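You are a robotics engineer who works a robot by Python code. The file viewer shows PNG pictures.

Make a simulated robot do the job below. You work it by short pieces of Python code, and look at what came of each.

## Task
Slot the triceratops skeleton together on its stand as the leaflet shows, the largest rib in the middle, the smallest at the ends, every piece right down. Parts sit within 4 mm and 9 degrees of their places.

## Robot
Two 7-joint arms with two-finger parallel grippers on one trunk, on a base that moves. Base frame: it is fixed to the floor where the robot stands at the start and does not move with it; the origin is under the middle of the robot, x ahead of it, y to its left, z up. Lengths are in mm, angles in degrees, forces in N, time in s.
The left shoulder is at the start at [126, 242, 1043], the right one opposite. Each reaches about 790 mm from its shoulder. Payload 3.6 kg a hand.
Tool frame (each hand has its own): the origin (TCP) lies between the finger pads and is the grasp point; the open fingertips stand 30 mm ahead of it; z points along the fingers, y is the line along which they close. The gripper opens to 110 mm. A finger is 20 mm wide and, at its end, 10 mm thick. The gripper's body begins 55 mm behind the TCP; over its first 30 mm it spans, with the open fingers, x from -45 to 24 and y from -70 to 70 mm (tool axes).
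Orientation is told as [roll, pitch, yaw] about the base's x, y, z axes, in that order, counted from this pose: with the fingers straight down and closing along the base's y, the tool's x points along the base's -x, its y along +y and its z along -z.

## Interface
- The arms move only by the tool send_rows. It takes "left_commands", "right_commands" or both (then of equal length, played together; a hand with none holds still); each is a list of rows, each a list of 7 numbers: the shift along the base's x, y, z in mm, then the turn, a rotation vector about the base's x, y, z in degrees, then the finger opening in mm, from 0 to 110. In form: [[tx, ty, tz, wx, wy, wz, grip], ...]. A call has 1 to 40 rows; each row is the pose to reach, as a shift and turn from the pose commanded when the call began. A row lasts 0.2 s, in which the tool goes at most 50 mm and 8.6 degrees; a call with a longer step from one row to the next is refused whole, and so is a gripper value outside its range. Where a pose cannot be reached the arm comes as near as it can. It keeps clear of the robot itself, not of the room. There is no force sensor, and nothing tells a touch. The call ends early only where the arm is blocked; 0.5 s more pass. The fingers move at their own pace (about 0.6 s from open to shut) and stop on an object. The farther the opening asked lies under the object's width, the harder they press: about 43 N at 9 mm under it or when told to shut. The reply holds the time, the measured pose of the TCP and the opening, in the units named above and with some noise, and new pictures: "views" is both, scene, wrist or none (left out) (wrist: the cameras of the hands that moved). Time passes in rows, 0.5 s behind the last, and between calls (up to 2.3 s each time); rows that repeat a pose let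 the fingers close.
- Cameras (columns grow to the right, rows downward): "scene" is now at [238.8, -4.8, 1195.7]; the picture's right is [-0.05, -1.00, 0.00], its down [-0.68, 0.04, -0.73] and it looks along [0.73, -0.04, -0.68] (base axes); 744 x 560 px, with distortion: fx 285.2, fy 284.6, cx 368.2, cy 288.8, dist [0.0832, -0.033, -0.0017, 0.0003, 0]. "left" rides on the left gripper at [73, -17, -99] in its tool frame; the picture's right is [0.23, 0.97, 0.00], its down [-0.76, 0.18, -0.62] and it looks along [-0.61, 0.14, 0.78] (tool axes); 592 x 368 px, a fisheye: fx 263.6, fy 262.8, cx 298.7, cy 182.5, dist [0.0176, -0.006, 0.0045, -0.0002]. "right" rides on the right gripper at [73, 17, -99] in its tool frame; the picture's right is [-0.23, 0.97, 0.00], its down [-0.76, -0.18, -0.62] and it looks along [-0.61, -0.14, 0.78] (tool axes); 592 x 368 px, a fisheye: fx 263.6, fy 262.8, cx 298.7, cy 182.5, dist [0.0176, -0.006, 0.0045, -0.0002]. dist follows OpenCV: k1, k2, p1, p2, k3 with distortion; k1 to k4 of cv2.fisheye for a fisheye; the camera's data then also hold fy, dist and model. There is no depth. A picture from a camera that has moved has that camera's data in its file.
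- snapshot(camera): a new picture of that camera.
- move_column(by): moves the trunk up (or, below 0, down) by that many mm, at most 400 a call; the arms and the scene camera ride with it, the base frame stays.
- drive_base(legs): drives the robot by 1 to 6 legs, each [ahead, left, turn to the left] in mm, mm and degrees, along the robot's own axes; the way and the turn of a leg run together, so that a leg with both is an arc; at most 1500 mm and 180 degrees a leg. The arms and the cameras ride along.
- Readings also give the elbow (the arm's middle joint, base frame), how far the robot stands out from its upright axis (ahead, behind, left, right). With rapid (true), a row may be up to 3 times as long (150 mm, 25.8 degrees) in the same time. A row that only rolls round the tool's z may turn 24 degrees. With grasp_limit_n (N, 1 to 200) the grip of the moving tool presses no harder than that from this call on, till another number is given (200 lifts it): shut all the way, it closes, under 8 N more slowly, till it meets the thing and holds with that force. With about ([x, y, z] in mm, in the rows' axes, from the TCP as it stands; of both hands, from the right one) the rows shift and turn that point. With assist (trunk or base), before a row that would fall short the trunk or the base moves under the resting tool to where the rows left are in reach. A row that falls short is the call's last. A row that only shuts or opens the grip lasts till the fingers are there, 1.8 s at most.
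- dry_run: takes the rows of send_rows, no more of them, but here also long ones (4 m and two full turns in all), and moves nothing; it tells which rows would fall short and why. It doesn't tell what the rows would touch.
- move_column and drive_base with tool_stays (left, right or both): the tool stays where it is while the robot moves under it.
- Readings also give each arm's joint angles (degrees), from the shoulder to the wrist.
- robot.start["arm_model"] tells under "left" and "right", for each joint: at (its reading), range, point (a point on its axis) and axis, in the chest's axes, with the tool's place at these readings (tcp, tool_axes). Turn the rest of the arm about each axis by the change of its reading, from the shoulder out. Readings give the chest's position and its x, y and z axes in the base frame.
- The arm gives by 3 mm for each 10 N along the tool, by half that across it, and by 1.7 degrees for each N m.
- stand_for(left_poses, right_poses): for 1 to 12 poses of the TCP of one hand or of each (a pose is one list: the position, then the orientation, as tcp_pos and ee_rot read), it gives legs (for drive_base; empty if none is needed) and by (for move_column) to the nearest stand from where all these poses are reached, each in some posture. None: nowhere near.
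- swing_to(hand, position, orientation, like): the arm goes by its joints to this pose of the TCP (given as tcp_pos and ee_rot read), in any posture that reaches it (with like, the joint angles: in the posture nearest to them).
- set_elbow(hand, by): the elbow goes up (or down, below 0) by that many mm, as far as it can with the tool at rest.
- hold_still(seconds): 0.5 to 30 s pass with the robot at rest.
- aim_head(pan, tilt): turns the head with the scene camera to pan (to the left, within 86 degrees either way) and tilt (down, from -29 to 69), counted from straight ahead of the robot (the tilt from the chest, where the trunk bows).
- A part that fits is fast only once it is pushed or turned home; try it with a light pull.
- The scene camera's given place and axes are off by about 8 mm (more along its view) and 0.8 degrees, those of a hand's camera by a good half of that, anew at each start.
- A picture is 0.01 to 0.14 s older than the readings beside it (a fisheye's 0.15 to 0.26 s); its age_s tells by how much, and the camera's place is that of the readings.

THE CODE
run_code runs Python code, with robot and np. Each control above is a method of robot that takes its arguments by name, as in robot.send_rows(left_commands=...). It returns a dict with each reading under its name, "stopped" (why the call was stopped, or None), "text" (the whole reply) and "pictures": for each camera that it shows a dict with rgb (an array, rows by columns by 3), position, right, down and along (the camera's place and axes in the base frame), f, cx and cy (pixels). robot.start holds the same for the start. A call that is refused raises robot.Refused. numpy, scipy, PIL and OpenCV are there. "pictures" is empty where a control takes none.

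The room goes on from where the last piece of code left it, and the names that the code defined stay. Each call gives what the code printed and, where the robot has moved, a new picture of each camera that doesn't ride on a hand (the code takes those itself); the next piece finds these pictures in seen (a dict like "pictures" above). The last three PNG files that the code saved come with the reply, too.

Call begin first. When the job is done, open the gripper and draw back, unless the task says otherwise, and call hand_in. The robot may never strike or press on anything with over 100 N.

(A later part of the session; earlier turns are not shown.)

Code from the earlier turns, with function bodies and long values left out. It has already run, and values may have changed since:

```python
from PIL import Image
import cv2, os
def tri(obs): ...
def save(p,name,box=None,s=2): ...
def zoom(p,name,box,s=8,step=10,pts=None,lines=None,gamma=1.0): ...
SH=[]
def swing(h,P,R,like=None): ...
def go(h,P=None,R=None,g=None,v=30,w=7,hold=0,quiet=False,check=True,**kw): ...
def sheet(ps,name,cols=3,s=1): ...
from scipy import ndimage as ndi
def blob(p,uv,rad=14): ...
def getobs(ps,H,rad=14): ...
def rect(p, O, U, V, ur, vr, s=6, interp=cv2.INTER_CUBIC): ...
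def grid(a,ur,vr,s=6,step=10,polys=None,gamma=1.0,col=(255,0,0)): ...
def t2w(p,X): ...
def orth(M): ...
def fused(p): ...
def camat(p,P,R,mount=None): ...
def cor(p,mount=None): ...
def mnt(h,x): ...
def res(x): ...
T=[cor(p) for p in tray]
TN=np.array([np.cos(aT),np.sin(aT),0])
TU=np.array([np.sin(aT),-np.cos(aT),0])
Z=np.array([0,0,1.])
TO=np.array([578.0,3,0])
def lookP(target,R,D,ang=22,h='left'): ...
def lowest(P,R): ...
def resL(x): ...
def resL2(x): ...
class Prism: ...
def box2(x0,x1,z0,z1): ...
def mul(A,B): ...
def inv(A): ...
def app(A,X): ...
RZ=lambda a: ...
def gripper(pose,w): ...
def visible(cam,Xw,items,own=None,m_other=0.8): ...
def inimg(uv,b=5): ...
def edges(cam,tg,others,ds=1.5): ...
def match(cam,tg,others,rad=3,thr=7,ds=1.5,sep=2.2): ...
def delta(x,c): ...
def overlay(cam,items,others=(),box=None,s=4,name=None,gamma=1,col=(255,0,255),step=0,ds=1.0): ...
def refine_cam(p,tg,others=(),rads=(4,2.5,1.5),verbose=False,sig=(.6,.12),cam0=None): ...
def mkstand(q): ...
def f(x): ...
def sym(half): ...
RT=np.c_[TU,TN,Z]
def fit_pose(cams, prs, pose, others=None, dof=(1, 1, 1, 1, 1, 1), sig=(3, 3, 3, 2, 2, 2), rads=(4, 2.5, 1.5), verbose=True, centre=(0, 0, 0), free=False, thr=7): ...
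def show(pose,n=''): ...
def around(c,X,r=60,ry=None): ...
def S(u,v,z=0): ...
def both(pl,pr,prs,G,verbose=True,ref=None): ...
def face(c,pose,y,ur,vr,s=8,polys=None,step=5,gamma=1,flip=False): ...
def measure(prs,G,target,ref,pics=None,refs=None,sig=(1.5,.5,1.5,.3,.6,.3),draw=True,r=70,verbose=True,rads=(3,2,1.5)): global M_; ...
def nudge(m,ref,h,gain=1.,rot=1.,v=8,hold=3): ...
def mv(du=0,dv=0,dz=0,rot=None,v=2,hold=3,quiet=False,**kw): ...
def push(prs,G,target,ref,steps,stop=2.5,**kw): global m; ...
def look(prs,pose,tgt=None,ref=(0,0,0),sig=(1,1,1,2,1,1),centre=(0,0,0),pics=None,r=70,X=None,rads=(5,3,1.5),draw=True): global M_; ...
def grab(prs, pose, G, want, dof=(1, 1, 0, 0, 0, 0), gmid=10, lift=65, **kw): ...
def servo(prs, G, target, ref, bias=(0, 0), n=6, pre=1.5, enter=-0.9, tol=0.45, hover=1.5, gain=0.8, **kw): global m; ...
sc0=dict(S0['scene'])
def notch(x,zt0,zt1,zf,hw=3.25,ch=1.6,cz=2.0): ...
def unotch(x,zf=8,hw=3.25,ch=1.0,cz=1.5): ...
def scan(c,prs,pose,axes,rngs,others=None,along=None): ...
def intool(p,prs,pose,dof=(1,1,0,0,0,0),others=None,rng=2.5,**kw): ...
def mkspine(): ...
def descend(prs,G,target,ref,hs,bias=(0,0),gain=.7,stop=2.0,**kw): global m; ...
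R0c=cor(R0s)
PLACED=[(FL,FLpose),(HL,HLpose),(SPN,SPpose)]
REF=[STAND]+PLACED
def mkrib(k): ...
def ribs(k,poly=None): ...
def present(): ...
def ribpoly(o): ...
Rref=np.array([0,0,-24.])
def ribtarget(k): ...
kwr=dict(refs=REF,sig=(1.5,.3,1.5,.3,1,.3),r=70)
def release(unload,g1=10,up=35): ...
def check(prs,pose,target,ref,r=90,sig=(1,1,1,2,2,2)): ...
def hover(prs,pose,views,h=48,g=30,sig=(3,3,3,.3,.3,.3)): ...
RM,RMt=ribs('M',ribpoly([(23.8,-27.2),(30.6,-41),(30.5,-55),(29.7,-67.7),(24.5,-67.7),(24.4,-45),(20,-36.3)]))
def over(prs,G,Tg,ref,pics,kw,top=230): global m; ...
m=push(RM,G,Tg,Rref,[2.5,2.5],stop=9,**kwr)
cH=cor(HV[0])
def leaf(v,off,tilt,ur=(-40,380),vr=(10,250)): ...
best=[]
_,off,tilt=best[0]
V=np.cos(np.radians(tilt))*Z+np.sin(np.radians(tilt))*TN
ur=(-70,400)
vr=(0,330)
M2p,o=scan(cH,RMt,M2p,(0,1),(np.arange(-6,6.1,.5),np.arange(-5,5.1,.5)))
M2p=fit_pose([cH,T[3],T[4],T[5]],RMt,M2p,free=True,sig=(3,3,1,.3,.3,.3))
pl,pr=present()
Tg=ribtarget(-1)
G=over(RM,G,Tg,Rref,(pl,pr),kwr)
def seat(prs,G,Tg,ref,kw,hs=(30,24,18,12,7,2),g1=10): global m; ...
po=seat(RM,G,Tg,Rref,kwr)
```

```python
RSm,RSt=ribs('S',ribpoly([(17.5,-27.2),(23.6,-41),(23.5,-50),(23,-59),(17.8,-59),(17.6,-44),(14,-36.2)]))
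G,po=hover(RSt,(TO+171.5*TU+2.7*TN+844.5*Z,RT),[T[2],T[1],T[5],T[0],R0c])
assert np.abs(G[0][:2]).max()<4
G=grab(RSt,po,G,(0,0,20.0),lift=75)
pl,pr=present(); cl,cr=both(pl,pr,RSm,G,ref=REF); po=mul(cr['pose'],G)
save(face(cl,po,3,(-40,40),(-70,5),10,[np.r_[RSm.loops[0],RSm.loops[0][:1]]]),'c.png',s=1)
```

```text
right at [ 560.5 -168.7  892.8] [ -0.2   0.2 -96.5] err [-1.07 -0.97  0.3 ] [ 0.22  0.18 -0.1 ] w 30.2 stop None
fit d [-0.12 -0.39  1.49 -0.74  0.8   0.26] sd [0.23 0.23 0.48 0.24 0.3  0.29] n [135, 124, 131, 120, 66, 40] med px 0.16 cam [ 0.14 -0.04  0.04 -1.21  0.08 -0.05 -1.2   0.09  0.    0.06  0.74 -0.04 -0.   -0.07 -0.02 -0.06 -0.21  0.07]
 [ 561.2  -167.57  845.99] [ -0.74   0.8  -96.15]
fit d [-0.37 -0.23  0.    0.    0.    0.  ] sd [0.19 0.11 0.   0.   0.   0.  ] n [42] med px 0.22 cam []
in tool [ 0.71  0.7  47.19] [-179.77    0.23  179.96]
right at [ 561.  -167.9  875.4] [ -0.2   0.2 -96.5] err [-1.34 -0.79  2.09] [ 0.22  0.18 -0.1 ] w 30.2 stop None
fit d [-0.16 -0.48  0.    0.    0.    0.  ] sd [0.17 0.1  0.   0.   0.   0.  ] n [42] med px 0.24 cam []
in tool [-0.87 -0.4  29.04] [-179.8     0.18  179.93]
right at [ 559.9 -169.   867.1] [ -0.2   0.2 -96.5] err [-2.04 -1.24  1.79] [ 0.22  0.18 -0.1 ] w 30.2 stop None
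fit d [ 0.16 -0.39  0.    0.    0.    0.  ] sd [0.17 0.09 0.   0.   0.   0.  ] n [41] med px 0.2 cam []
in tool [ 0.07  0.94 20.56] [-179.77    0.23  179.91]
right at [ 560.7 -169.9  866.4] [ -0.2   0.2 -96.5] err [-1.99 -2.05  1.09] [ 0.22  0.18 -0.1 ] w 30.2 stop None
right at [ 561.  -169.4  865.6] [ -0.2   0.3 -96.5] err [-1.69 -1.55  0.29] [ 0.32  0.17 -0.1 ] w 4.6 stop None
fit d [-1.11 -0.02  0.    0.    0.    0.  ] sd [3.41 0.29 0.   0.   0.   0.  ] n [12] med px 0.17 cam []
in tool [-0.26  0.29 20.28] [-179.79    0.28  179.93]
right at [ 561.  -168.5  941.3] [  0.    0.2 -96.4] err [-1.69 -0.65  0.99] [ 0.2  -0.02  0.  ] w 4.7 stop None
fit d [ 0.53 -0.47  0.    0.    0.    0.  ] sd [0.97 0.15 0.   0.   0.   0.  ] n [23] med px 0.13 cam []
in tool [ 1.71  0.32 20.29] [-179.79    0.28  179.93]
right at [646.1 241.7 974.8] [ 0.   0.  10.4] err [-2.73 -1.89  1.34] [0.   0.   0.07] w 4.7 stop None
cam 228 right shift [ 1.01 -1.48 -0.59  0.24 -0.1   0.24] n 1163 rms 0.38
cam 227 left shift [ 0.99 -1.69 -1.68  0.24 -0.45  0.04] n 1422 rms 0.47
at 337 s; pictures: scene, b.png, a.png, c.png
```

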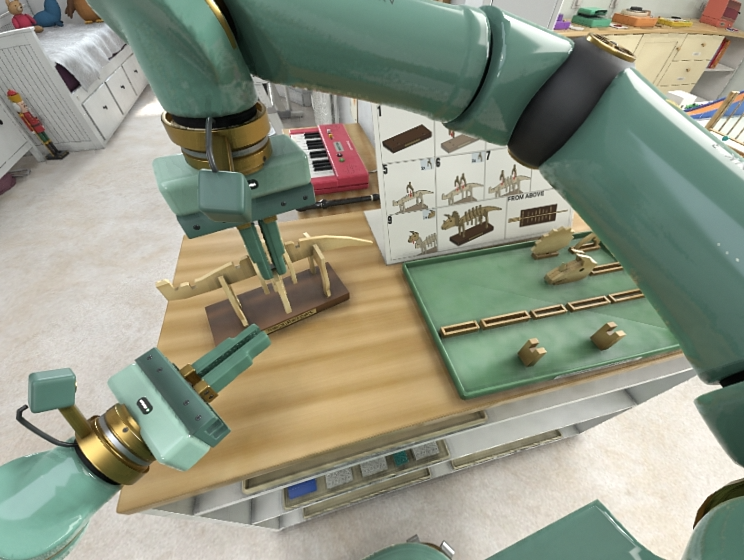

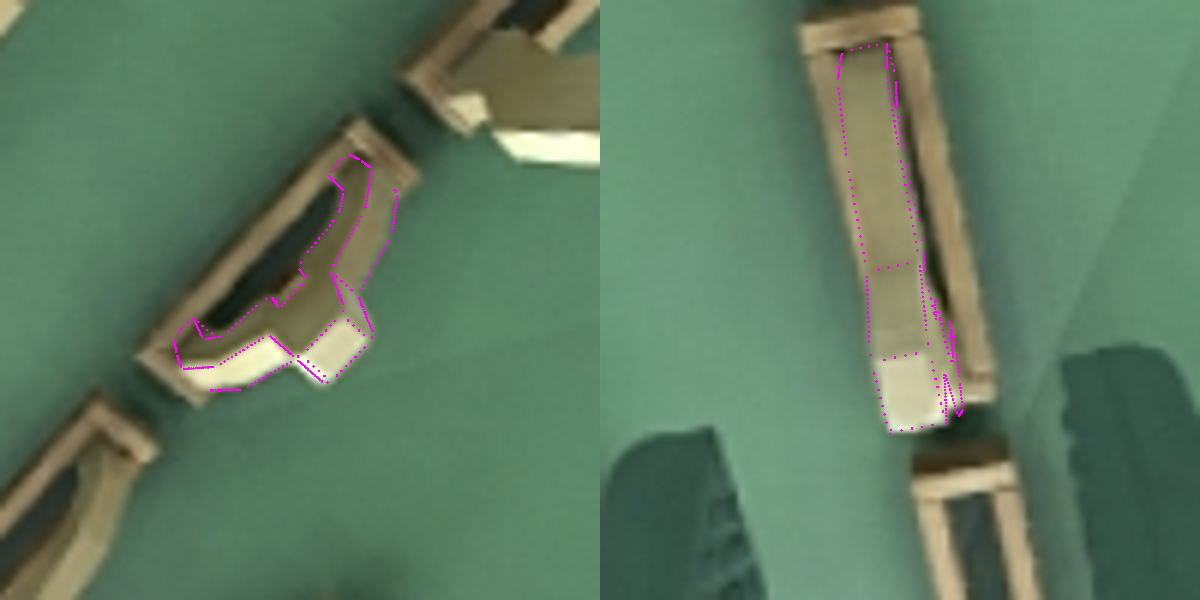

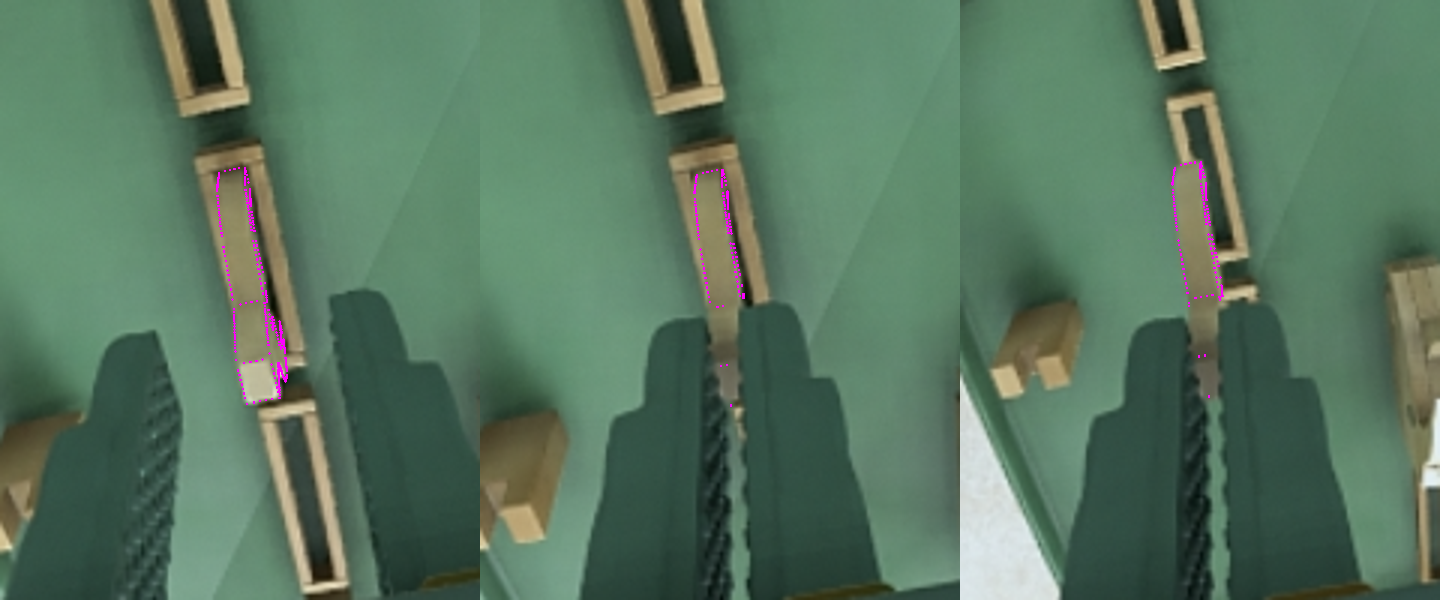

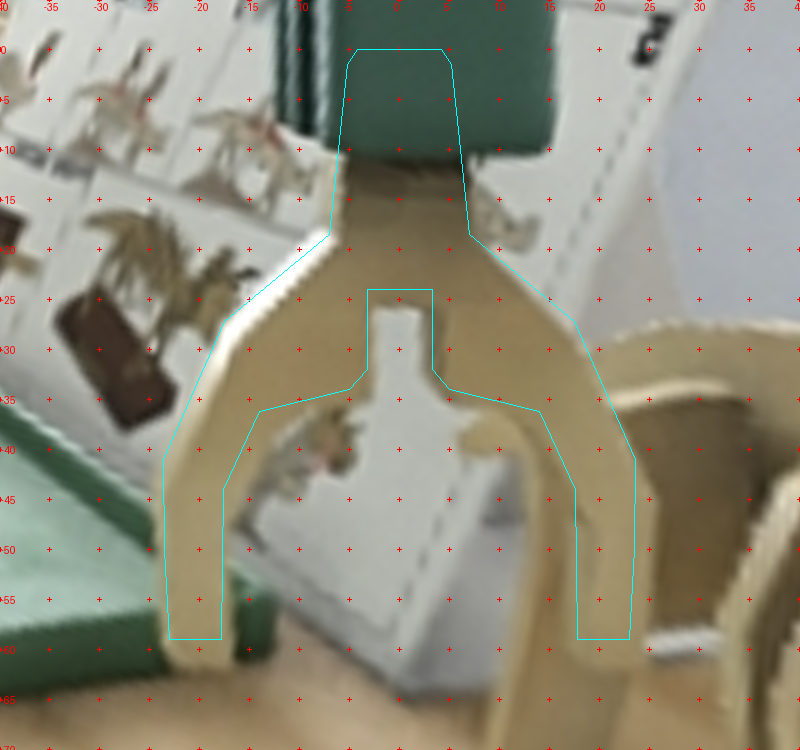

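```python
RSm,RSt=ribs('S',ribpoly([(17,-27.3),(24.3,-43),(24,-52),(23.2,-60.2),(17.8,-60.2),(18,-46),(13,-36.7)]))
G=mul(G,(np.array([.8,0,-1.7]),np.eye(3)))
Tg=ribtarget(2); G=over(RSm,G,Tg,Rref,(pl,pr),kwr); Image.open('a.png').save('b.png')
assert np.abs(m['e'][:2]).max()<4
kw2=dict(kwr,sig=(.4,.2,.4,.2,.4,.2))
po=seat(RSm,G,Tg,Rref,kw2)
```

```text
ERR u,v,z [-50.83 -82.64  29.14] rot [0.45 0.83 1.25]  (own cam only [-50.99 -82.74  28.9 ] )
G [ 0.92 -0.17 21.74] [-178.96    0.58  178.99]
ERR u,v,z [ 1.03 -3.   43.08] rot [0.17 1.51 1.16]  (own cam only [ 1.05 -2.56 42.53] )
G [ 1.21 -0.41 21.19] [-178.33    0.22  179.09]
ERR u,v,z [ 1.68  0.33 29.78] rot [0.12 1.3  1.16]  (own cam only [ 1.72  0.48 29.35] )
ERR u,v,z [ 0.48  0.52 23.83] rot [0.16 1.22 1.24]  (own cam only [ 0.57  0.63 23.42] )
ERR u,v,z [-0.72 -0.   16.9 ] rot [0.23 1.26 1.18]  (own cam only [-0.62  0.13 16.63] )
ERR u,v,z [-0.18 -0.04 12.84] rot [0.19 1.25 1.17]  (own cam only [-0.08  0.03 12.45] )
ERR u,v,z [ 0.37 -0.06  7.08] rot [0.18 1.25 1.16]  (own cam only [0.46 0.03 6.47] )
ERR u,v,z [0.33 0.09 1.77] rot [0.3  1.41 1.09]  (own cam only [0.44 0.16 1.19] )
right at [736.8 206.  947.5] [ 0.   0.  10.4] err [-1.56 -1.37  3.87] [0.   0.   0.07] w 4.7 stop None
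ERR u,v,z [ 0.3  -0.03  0.81] rot [0.13 1.32 1.05]  (own cam only [0.41 0.05 0.11] )
   lag 2.3
right at [737.  206.4 947.2] [ 0.  -0.1 10.4] err [-1.36 -0.97  6.07] [ 0.02 -0.1   0.07] w 4.7 stop None
ERR u,v,z [ 0.29 -0.01  0.56] rot [0.58 1.52 1.11]  (own cam only [ 0.42  0.23 -0.21] )
   lag 4.6
right at [736.9 206.4 947.6] [-0.1  0.  10.4] err [-1.46 -0.97  2.21] [-0.1  -0.02  0.07] w 9.2 stop None
fit d [ 0.2   0.15  0.4  -1.28  0.59 -1.11] sd [0.12 0.28 0.23 0.66 0.41 1.14] n [83, 63] med px 0.17 cam []
SEAT u,v,z [0.15 0.18 0.97] rot [-0.03  0.24  0.  ]
at 354 s; pictures: scene, b.png, a.png
```

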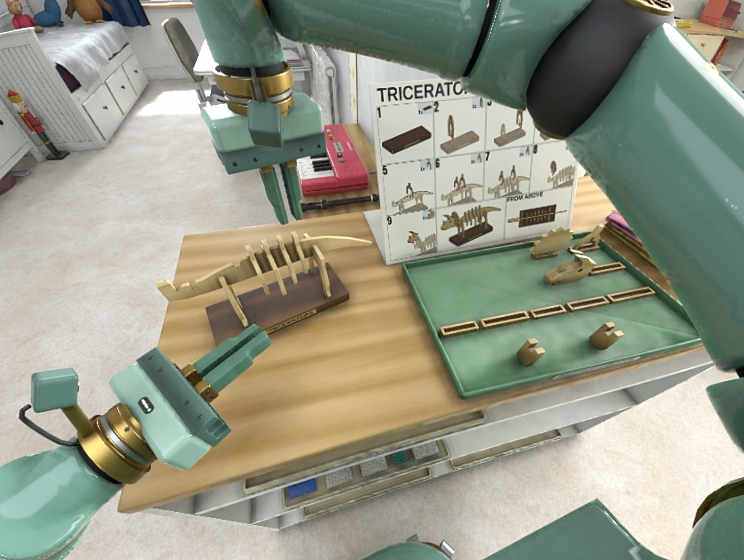

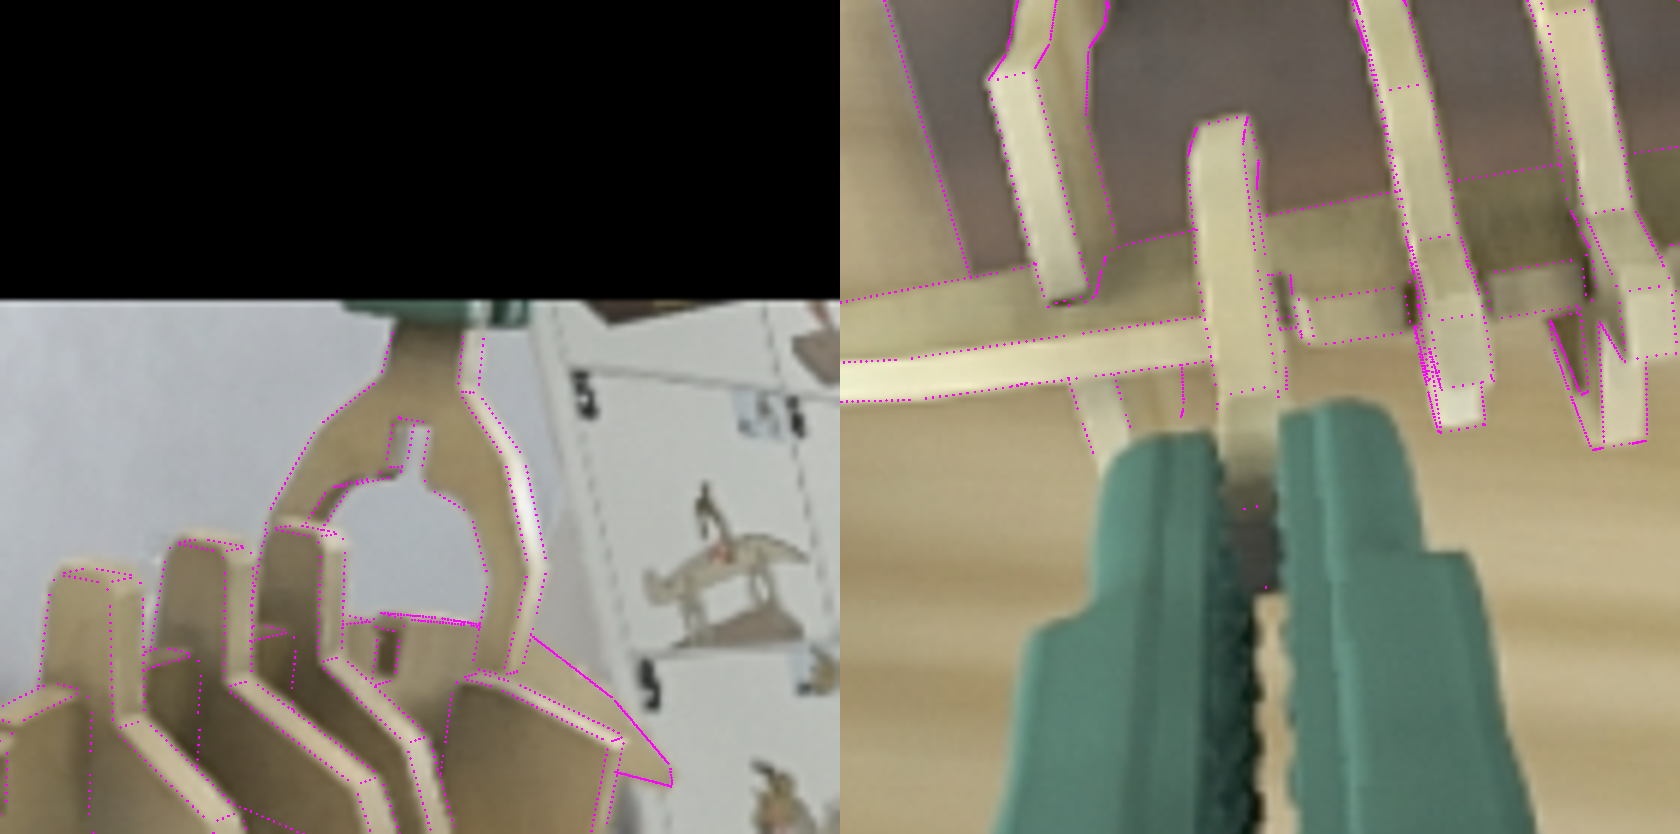

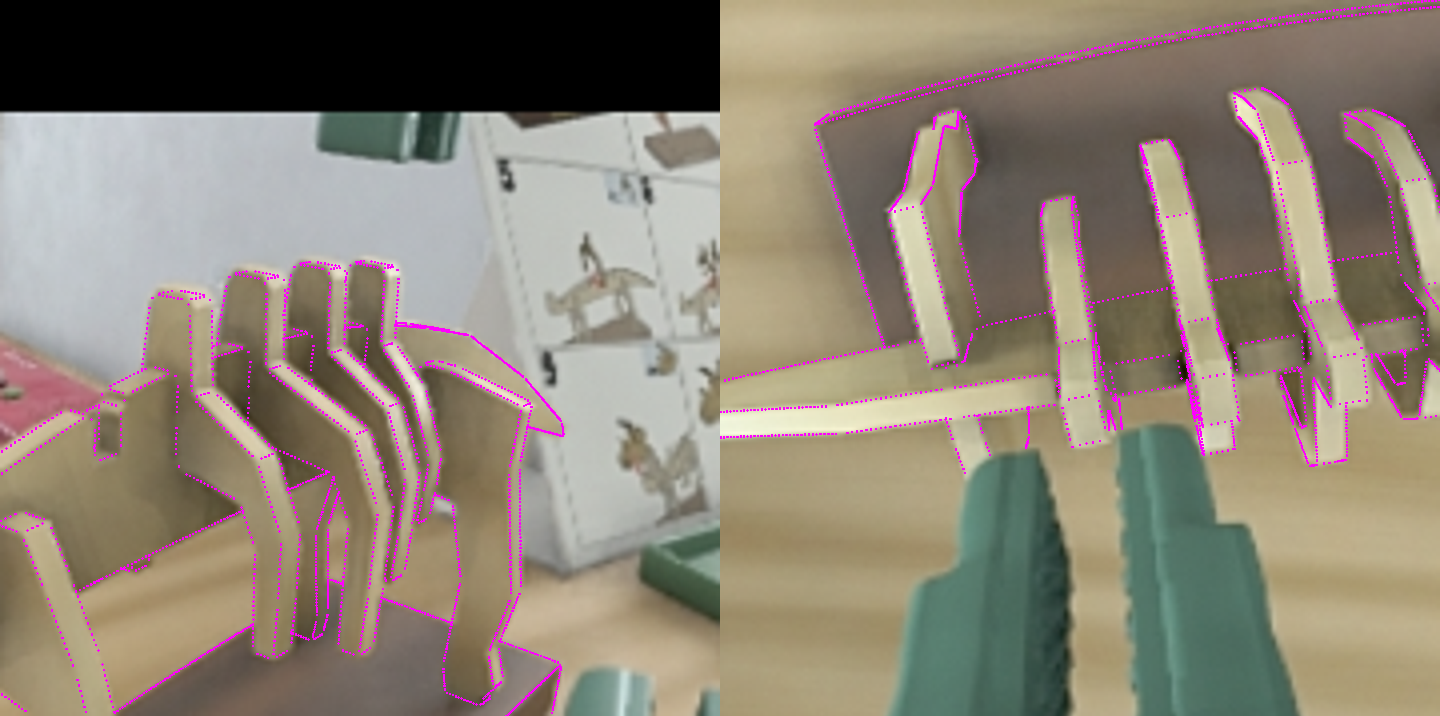

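```python
sc1=dict(seen['scene']); sc1['cam']='scene'
zoom(sc1,'c.png',(350,50,620,280),4,step=20)
for n,a,b in [('TL',(331,122.5),(370.5,81)),('BL',(332,268),(387,265))]:
    X,e=tri([(sc0,a),(sc1,b)]); print(n,X,e,(X-TO)@TU,(X-TO)@TN)
HV=[p for p in SH if p['cam']=='right' and p['tcp'][0][1]<-335 and p['id']>140]; print([(p['id'],p['tcp'][0]) for p in HV])
cM=cor(HV[0]); S2p=(TO+344*TU+132*TN+845*Z,RT)
S2p,o=scan(cM,RSt,S2p,(0,1),(np.arange(-6,6.1,.5),np.arange(-6,6.1,.5))); print(o[:2])
S2p=fit_pose([cM,cH,cor(HV[-1]),T[5]],RSt,S2p,free=True,sig=(3,3,1,.3,.3,.3)); show(S2p); print((S2p[0]-TO)@TU,(S2p[0]-TO)@TN)
sheet([overlay(k,[(RSm,S2p)],gripper(k['pose'],k['w']),around(k,app(S2p,[0,0,-25]),50),5) for k in (cM,cH,T[5])],'a.png',cols=3)
```

```text
TL [ 909.23   35.12 1039.55] [2.2929504946986414, 3.155472115311433] -68.84595112885586 325.5857978828746
BL [762.7   51.45 776.71] [0.553450729402189, 0.6398981490630543] -68.73675012141906 178.14906717344297
[(195, array([ 607.8, -343.5,  902.3])), (196, array([ 607.1, -340.3,  879.2])), (197, array([ 607.1, -342.1,  870.9])), (198, array([ 606.5, -342.7,  871.2])), (199, array([ 606.7, -341.7,  947.5]))]
[(np.float64(542.9013141777334), array([-1. , -3.5,  0. ])), (np.float64(537.9348815098891), array([-1.5, -3.5,  0. ]))]
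fit d [-2.25 -0.17  2.06 -0.6   0.42  0.16] sd [0.44 0.56 0.93 0.22 0.29 0.28] n [129, 140, 111, 37] med px 0.18 cam [ 0.5   0.89  0.01 -0.02 -0.04 -0.03  1.69 -0.06  0.04 -0.16  0.02 -0.05]
 [ 667.55 -349.93  847.06] [ -0.6    0.43 -96.25]
340.7474312423663 128.32843352965457
at 354 s; pictures: c.png, a.png
```

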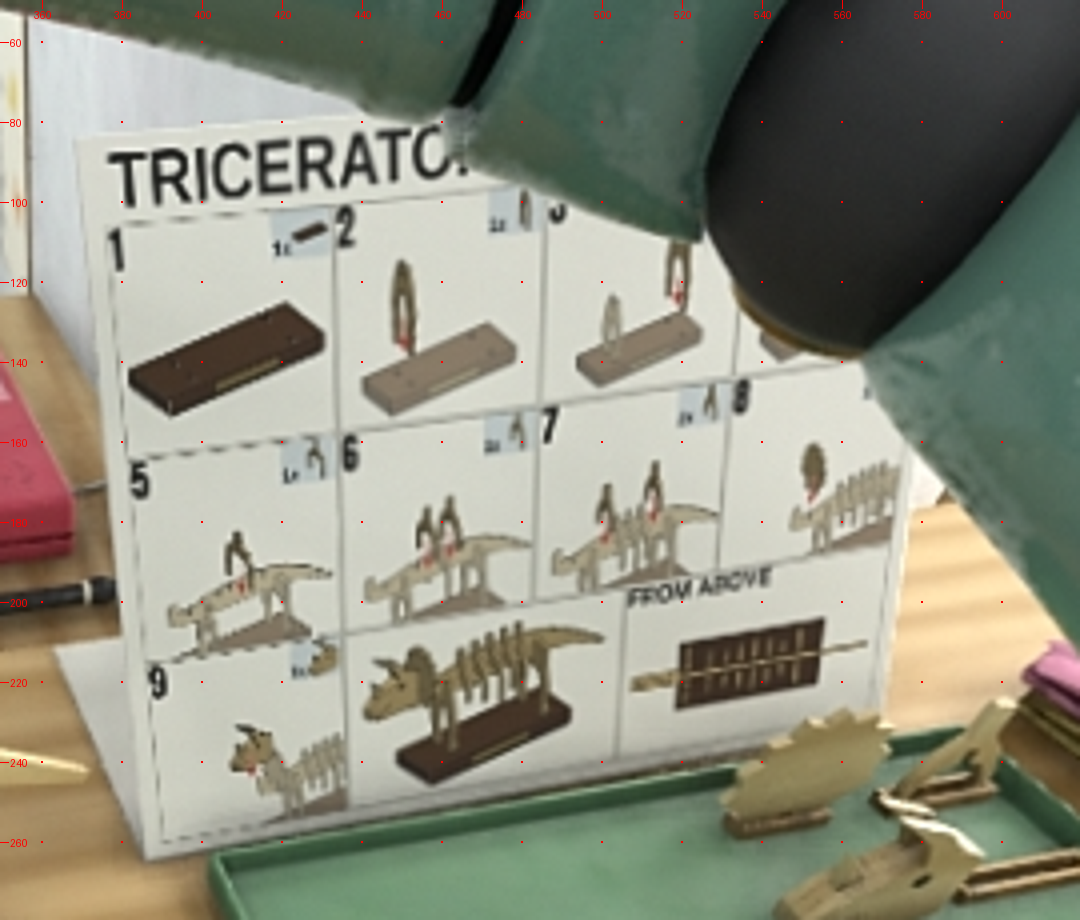

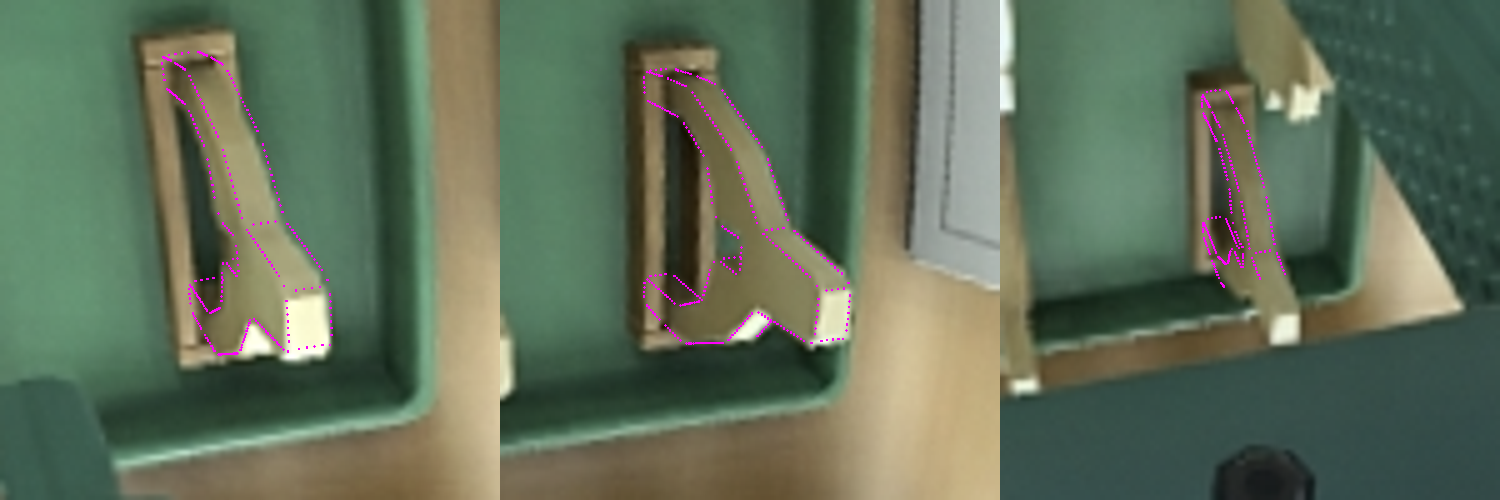

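```python
G,po=hover(RSt,(np.array([*S2p[0][:2],845.5]),RT),[cM,cH,T[5]],sig=(3,3,.5,.3,.3,.3))
assert np.abs(G[0][:2]).max()<4
G=grab(RSt,po,G,(0,0,19.7),lift=75); Image.open('a.png').save('c.png'); G=(G[0]*[0,0,1]+[0,0,.7],np.diag([-1.,1,-1]))
pl,pr=present(); cl,cr=both(pl,pr,RSm,G,ref=REF,verbose=False)
po,o=scan(cl,RSm,mul(cr['pose'],G),(0,2),(np.arange(-3,3.1,.5),np.arange(-3,3.1,.5)),gripper(cr['pose'],4.7)); print(o[:2]); G=mul(inv(cr['pose']),po)
Tg=ribtarget(-2); G=over(RSm,G,Tg,Rref,(pl,pr),kwr)
```

```text
right at [ 665.5 -350.7  895.2] [  0.2   0.2 -96.2] err [-2.05 -0.77  1.7 ] [ 0.18 -0.22  0.2 ] w 30.1 stop None
fit d [ 0.61  0.16  1.53 -0.49  0.21 -0.01] sd [0.37 0.24 0.53 0.21 0.28 0.24] n [130, 140, 37, 42] med px 0.19 cam [ 0.64  0.17 -0.02  0.03 -0.69  0.03 -0.09  0.02 -0.03 -0.04 -0.05 -0.01]
 [ 667.64 -350.56  847.03] [ -0.49   0.21 -96.41]
fit d [-0.09 -0.2   0.    0.    0.    0.  ] sd [0.19 0.12 0.   0.   0.   0.  ] n [33] med px 0.24 cam []
in tool [ 0.12  1.34 48.24] [ 179.81    0.19 -179.85]
right at [ 666.7 -351.6  874.1] [  0.1   0.2 -96.3] err [-2.19 -1.64  1.14] [ 0.19 -0.12  0.1 ] w 30.1 stop None
fit d [ 0.16 -0.41  0.    0.    0.    0.  ] sd [0.17 0.1  0.   0.   0.   0.  ] n [36] med px 0.21 cam []
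in tool [ 0.49  1.03 27.5 ] [ 179.88    0.21 -179.9 ]
right at [ 667.1 -350.7  866.4] [  0.2   0.2 -96.2] err [-2.66 -1.04  1.44] [ 0.18 -0.22  0.2 ] w 30.1 stop None
fit d [-0.18  0.03  0.    0.    0.    0.  ] sd [0.15 0.09 0.   0.   0.   0.  ] n [41] med px 0.17 cam []
in tool [ 0.83 -0.61 18.54] [ 179.82    0.16 -179.8 ]
right at [ 667.6 -350.8  866. ] [  0.    0.2 -96.2] err [-2.16 -1.14  1.04] [ 0.2  -0.02  0.2 ] w 4.7 stop None
fit d [ 0.02 -0.9   0.    0.    0.    0.  ] sd [0.61 0.2  0.   0.   0.   0.  ] n [12] med px 0.3 cam []
in tool [-2.21 -1.25 18.89] [-179.99    0.2  -179.75]
right at [ 668.7 -352.4  942. ] [  0.1   0.2 -96.2] err [-1.06 -2.74  2.04] [ 0.19 -0.12  0.2 ] w 4.7 stop None
fit d [ 0.09 -0.59  0.    0.    0.    0.  ] sd [0.22 0.09 0.   0.   0.   0.  ] n [22] med px 0.11 cam []
in tool [ 0.19  0.17 18.9 ] [-179.99    0.2  -179.75]
right at [645.5 243.8 974.4] [-0.1 -0.1 10.3] err [-3.33  0.21  0.94] [-0.08 -0.12 -0.03] w 4.7 stop None
[(np.float64(893.8588898482899), array([ 0.5,  0. , -1. ])), (np.float64(892.1298132220785), array([ 0.5,  0. , -1.5]))]
ERR u,v,z [ 34.48 -80.86  27.99] rot [ 0.38 -0.12  0.4 ]  (own cam only [ 34.34 -80.85  28.37] )
G [-0.36 -0.16 20.97] [-179.97    0.32  179.61]
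ERR u,v,z [ 1.61 -0.74 43.03] rot [-0.37  1.09  0.56]  (own cam only [ 1.7  -0.5  43.35] )
G [-0.45 -0.67 21.3 ] [-178.54   -0.47  179.31]
at 381 s; pictures: scene, b.png, c.png, a.png
```

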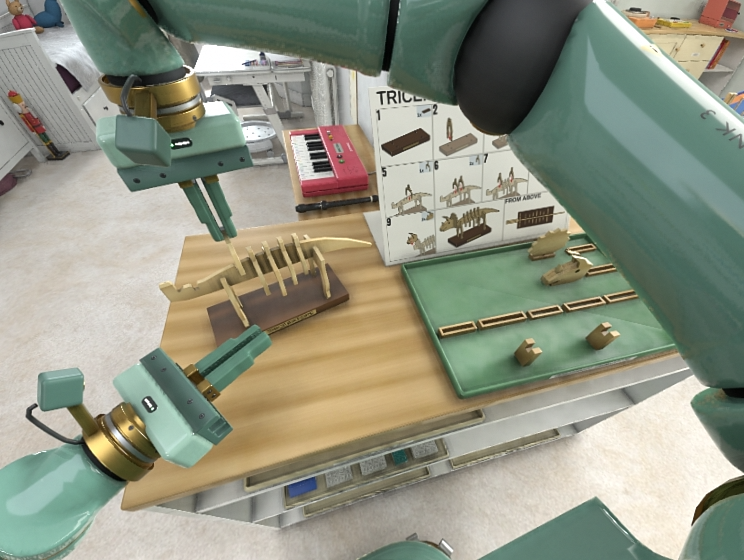

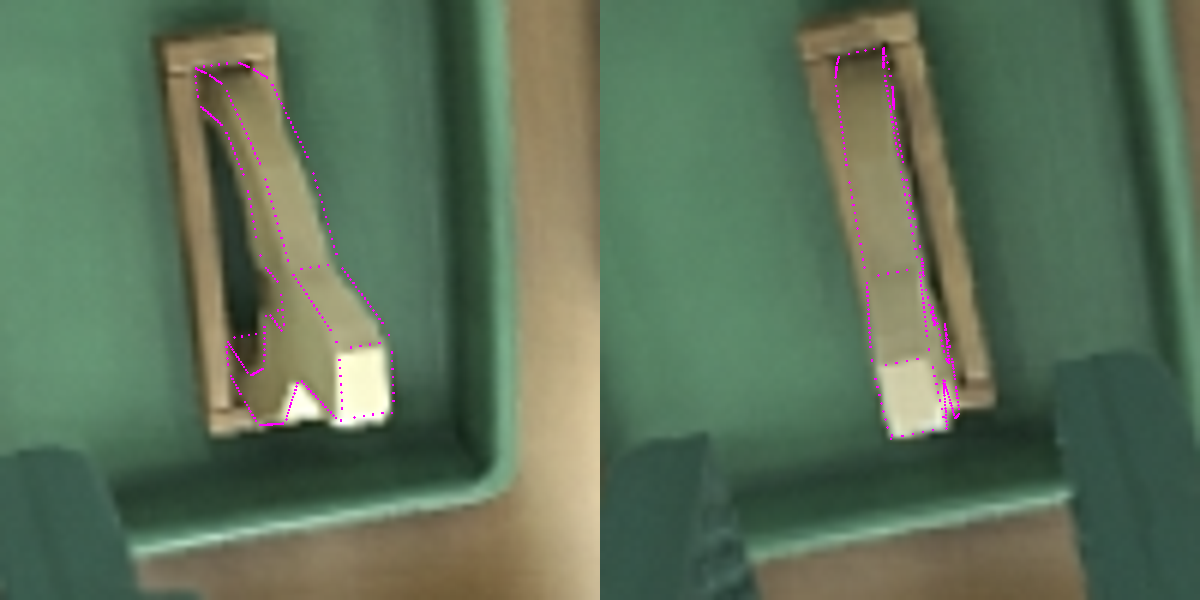

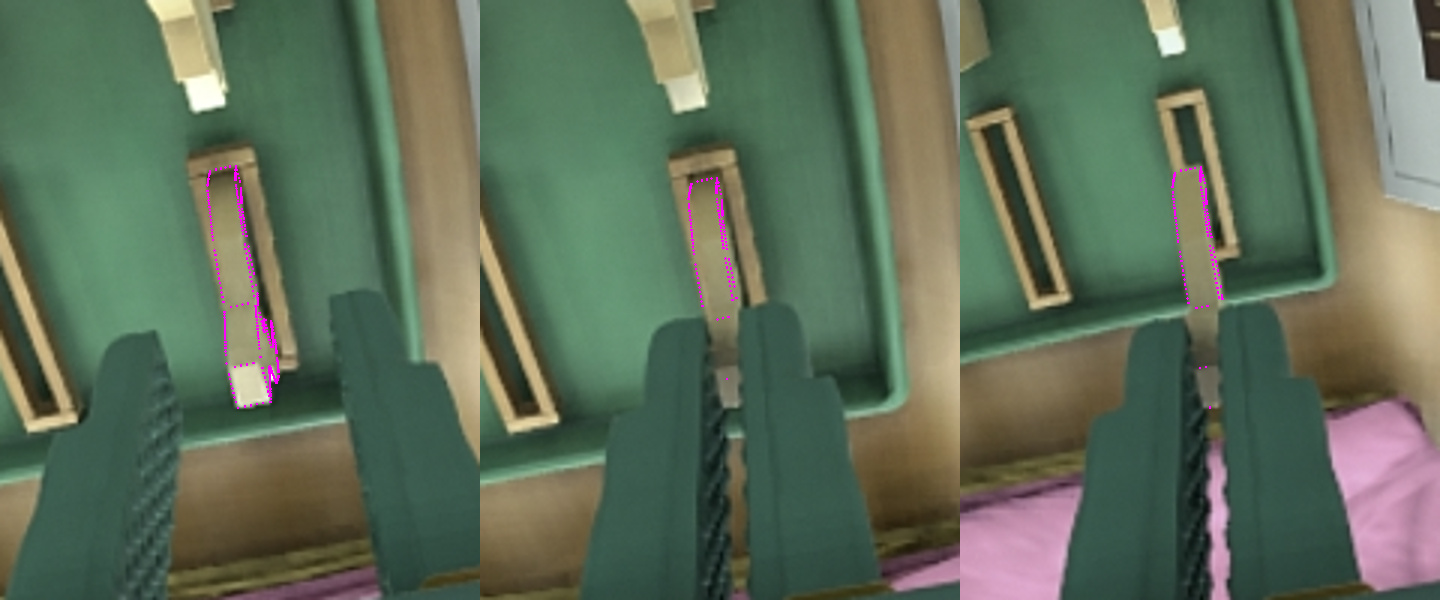

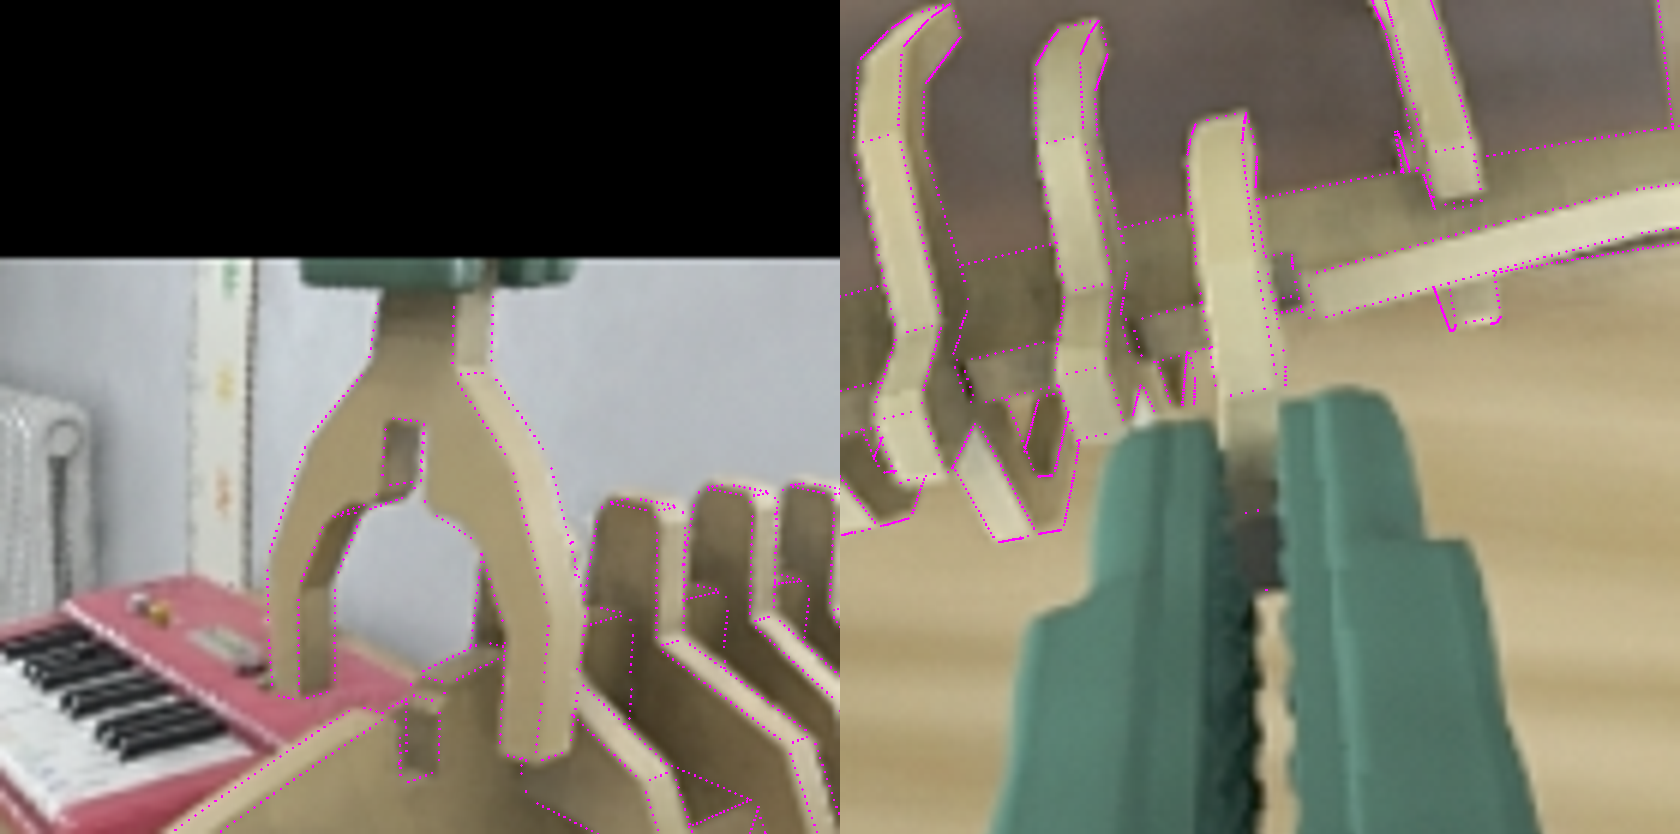

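```python
po=seat(RSm,G,Tg,Rref,dict(kwr,sig=(.8,.3,.8,.3,.6,.3)))
ur=(215,315);vr=(780,875)
ims=[grid(rect(k,TO+125.5*TN,TU,Z,ur,vr,6),ur,vr,6) for k in (T[2],T[3],T[5],cor(SH[168]),sc0,T[4])]
sheet(ims,'b.png',cols=3)
```

```text
ERR u,v,z [ 0.61 -0.41 29.71] rot [-0.29  0.82  0.5 ]  (own cam only [ 0.71 -0.36 29.75] )
ERR u,v,z [ 0.76 -0.22 24.81] rot [0.03 0.57 0.39]  (own cam only [ 0.89 -0.06 24.51] )
ERR u,v,z [ 0.44  0.8  16.75] rot [-0.44  0.98  0.37]  (own cam only [ 0.52  0.9  16.69] )
ERR u,v,z [ 0.32  0.03 11.38] rot [-0.36  0.72 -0.02]  (own cam only [ 0.36  0.23 11.26] )
ERR u,v,z [-0.02  0.26  7.46] rot [-0.17  0.99  0.21]  (own cam only [0.07 0.5  7.26] )
ERR u,v,z [-0.37 -0.15  1.97] rot [-0.25  1.09  0.21]  (own cam only [-0.22  0.15  1.57] )
right at [720.4 291.3 944.4] [ 0.  -0.2 10.3] err [-1.12 -0.76  1.23] [ 0.04 -0.2  -0.03] w 4.7 stop None
ERR u,v,z [-0.44 -0.17 -0.08] rot [-0.09  0.96  0.19]  (own cam only [-0.27  0.09 -0.32] )
   lag 1.4
right at [718.9 291.8 943.6] [ 0.  -0.3 10.3] err [-2.62 -0.26  2.93] [ 0.05 -0.3  -0.03] w 4.5 stop None
ERR u,v,z [-0.62 -0.39 -0.11] rot [-0.26  0.77  0.29]  (own cam only [-0.62 -0.05 -0.15] )
   lag 3.9
right at [719.4 291.7 943.5] [ 0.  -0.2 10.3] err [-2.12 -0.36 -0.76] [ 0.04 -0.2  -0.03] w 9.6 stop None
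fit d [ 0.03  0.02  0.27 -0.68 -0.   -0.76] sd [0.13 0.2  0.19 0.47 0.37 0.81] n [111, 62] med px 0.24 cam []
SEAT u,v,z [-0.63 -0.35  0.16] rot [-0.27  0.08 -0.47]
at 393 s; pictures: scene, a.png, b.png
```

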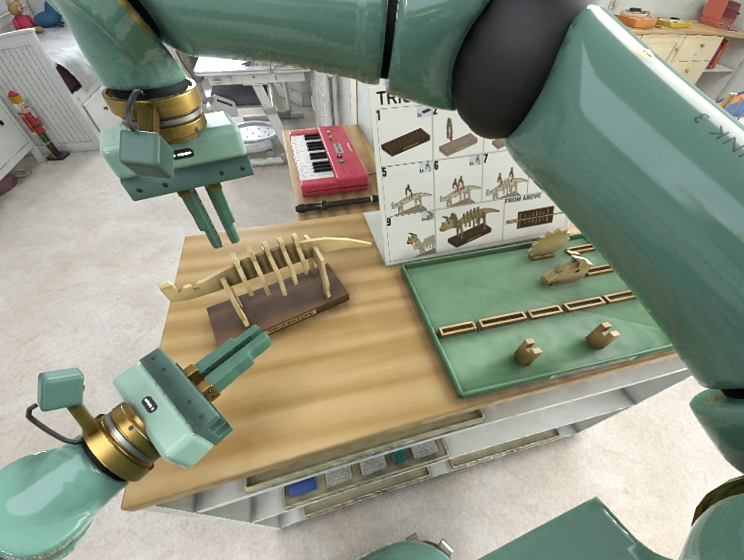

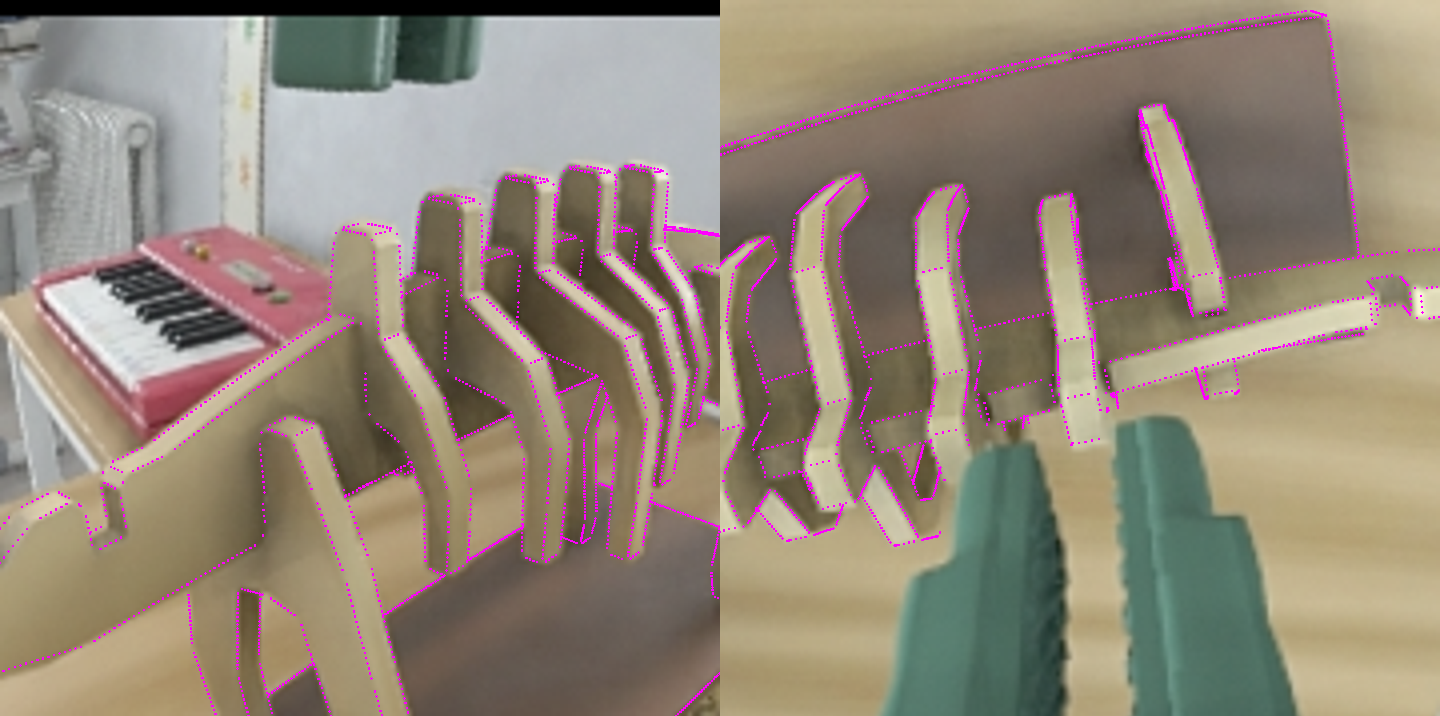

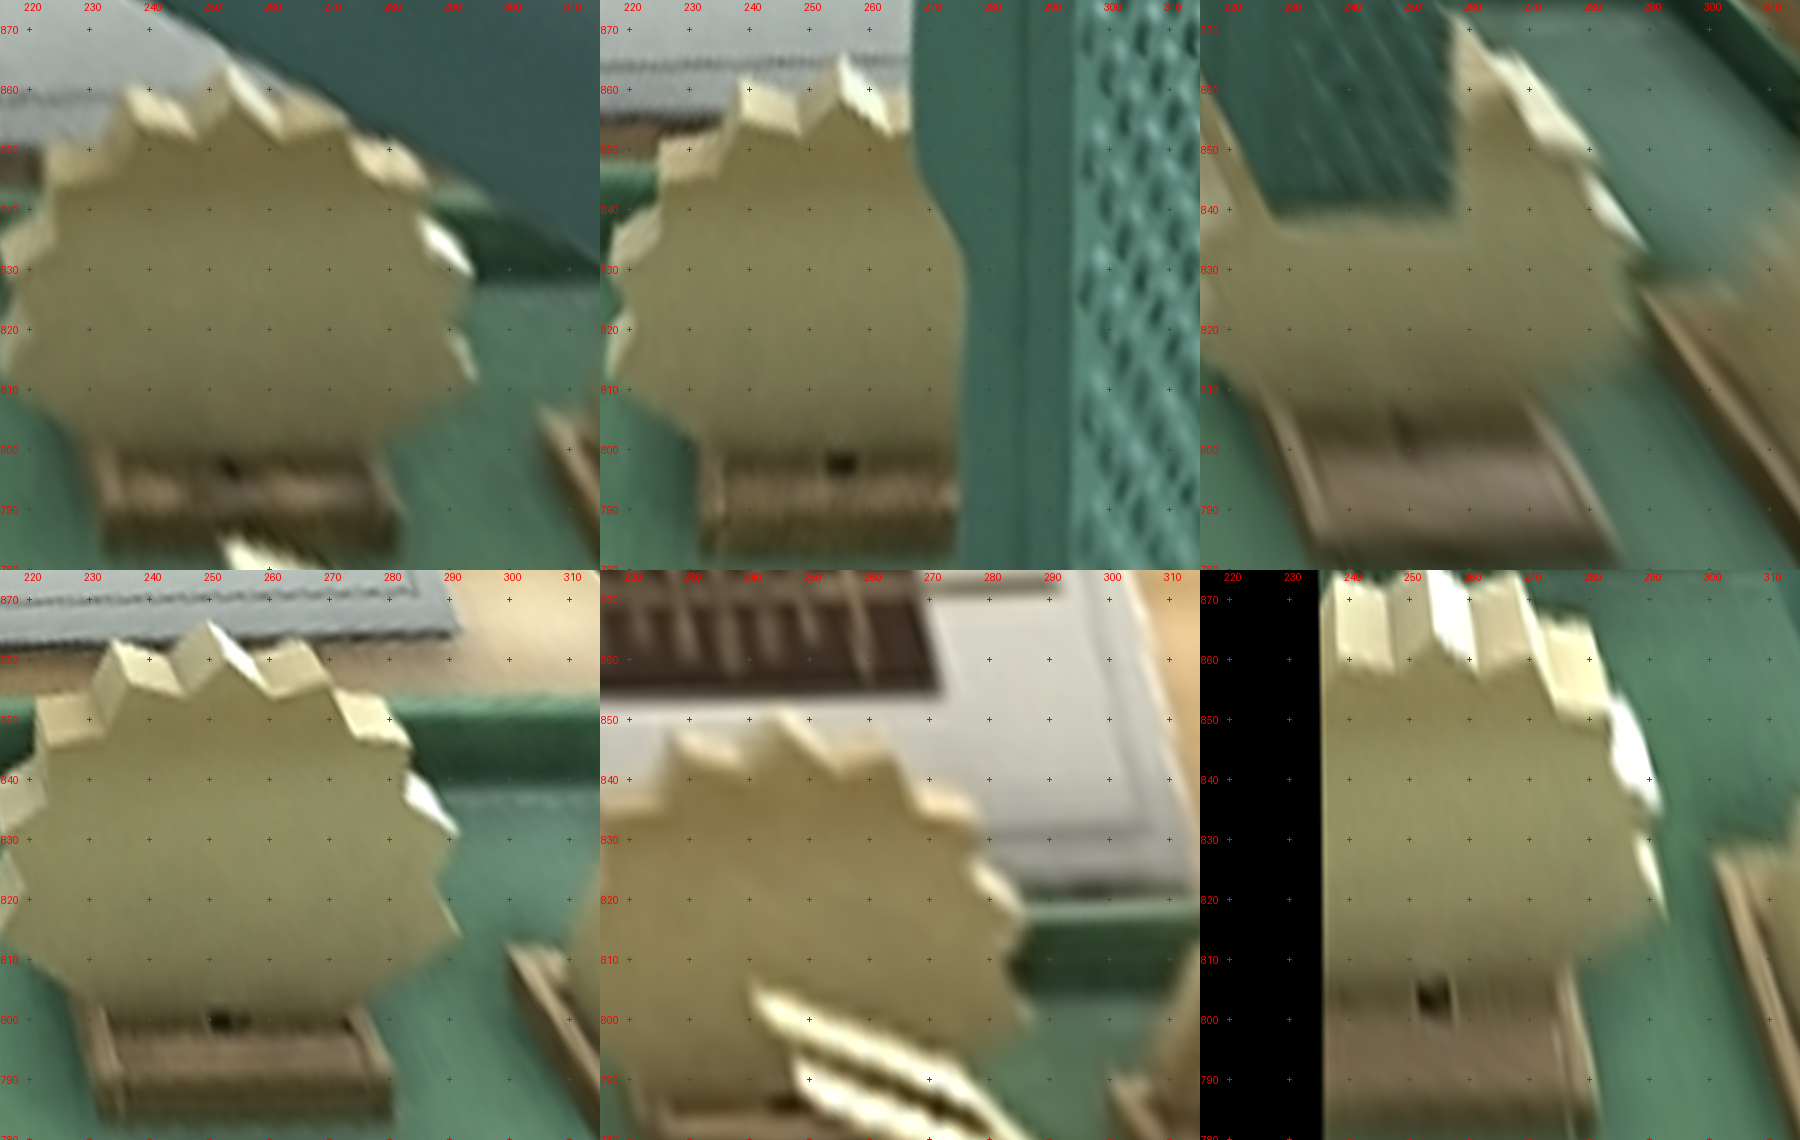

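```python
FRh=[(0,0),(7.7,-5.3),(16.3,-3.2),(21.5,-10.5),(30.5,-13.5),(31.5,-21.5),(39,-28.5),(35.5,-37),(39.5,-46.5),(21,-57),(17,-70),(5,-70),(3.25,-68),(3.25,-58.5)]
FR=Prism([sym(FRh)],-3,3); FRt=Prism([sym(FRh)],-3,3,skip=lambda X,D:X[:,2]<-54)
vs=[cor(SH[168]),T[2],T[3],T[4]]
FRp=fit_pose(vs,FRt,(TO+255.7*TU+131.3*TN+855.5*Z,RT),free=True,sig=(3,3,3,.3,.3,.3)); print((FRp[0]-TO)@TU,(FRp[0]-TO)@TN,FRp[0][2])
G,po=hover(FRt,(FRp[0],RT),vs)
```

```text
fit d [-0.17 -0.05 -0.45 -0.57  0.08  0.47] sd [0.28 0.39 0.63 0.2  0.21 0.17] n [172, 77, 106, 107] med px 0.23 cam [-0.12 -0.4  -0.17  0.77 -0.04  0.12  0.33  0.25  0.04 -0.12  0.03 -0.01]
255.5348518685675 131.25231318544996 855.0508612214231
right at [ 677.5 -267.   903.6] [  0.    0.1 -96.4] err [-2.45 -1.43  0.55] [ 0.1  -0.01  0.  ] w 30.5 stop None
fit d [-0.37 -0.54  1.06 -0.06 -0.19  0.29] sd [0.25 0.35 0.45 0.13 0.19 0.11] n [173, 76, 106, 107, 121] med px 0.26 cam [ 0.06 -0.49  0.07  1.37 -0.05  0.04  0.87  0.42 -0.02 -0.16  0.15 -0.03 -1.13 -0.08 -0.05]
 [ 679.46 -265.14  856.11] [ -0.06  -0.19 -96.11]
fit d [-0.15  0.07  0.    0.    0.    0.  ] sd [0.11 0.06 0.   0.   0.   0.  ] n [125] med px 0.24 cam []
in tool [ 1.67  2.72 47.66] [-179.91    0.04 -180.  ]
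at 401 s; pictures: scene, b.png
```

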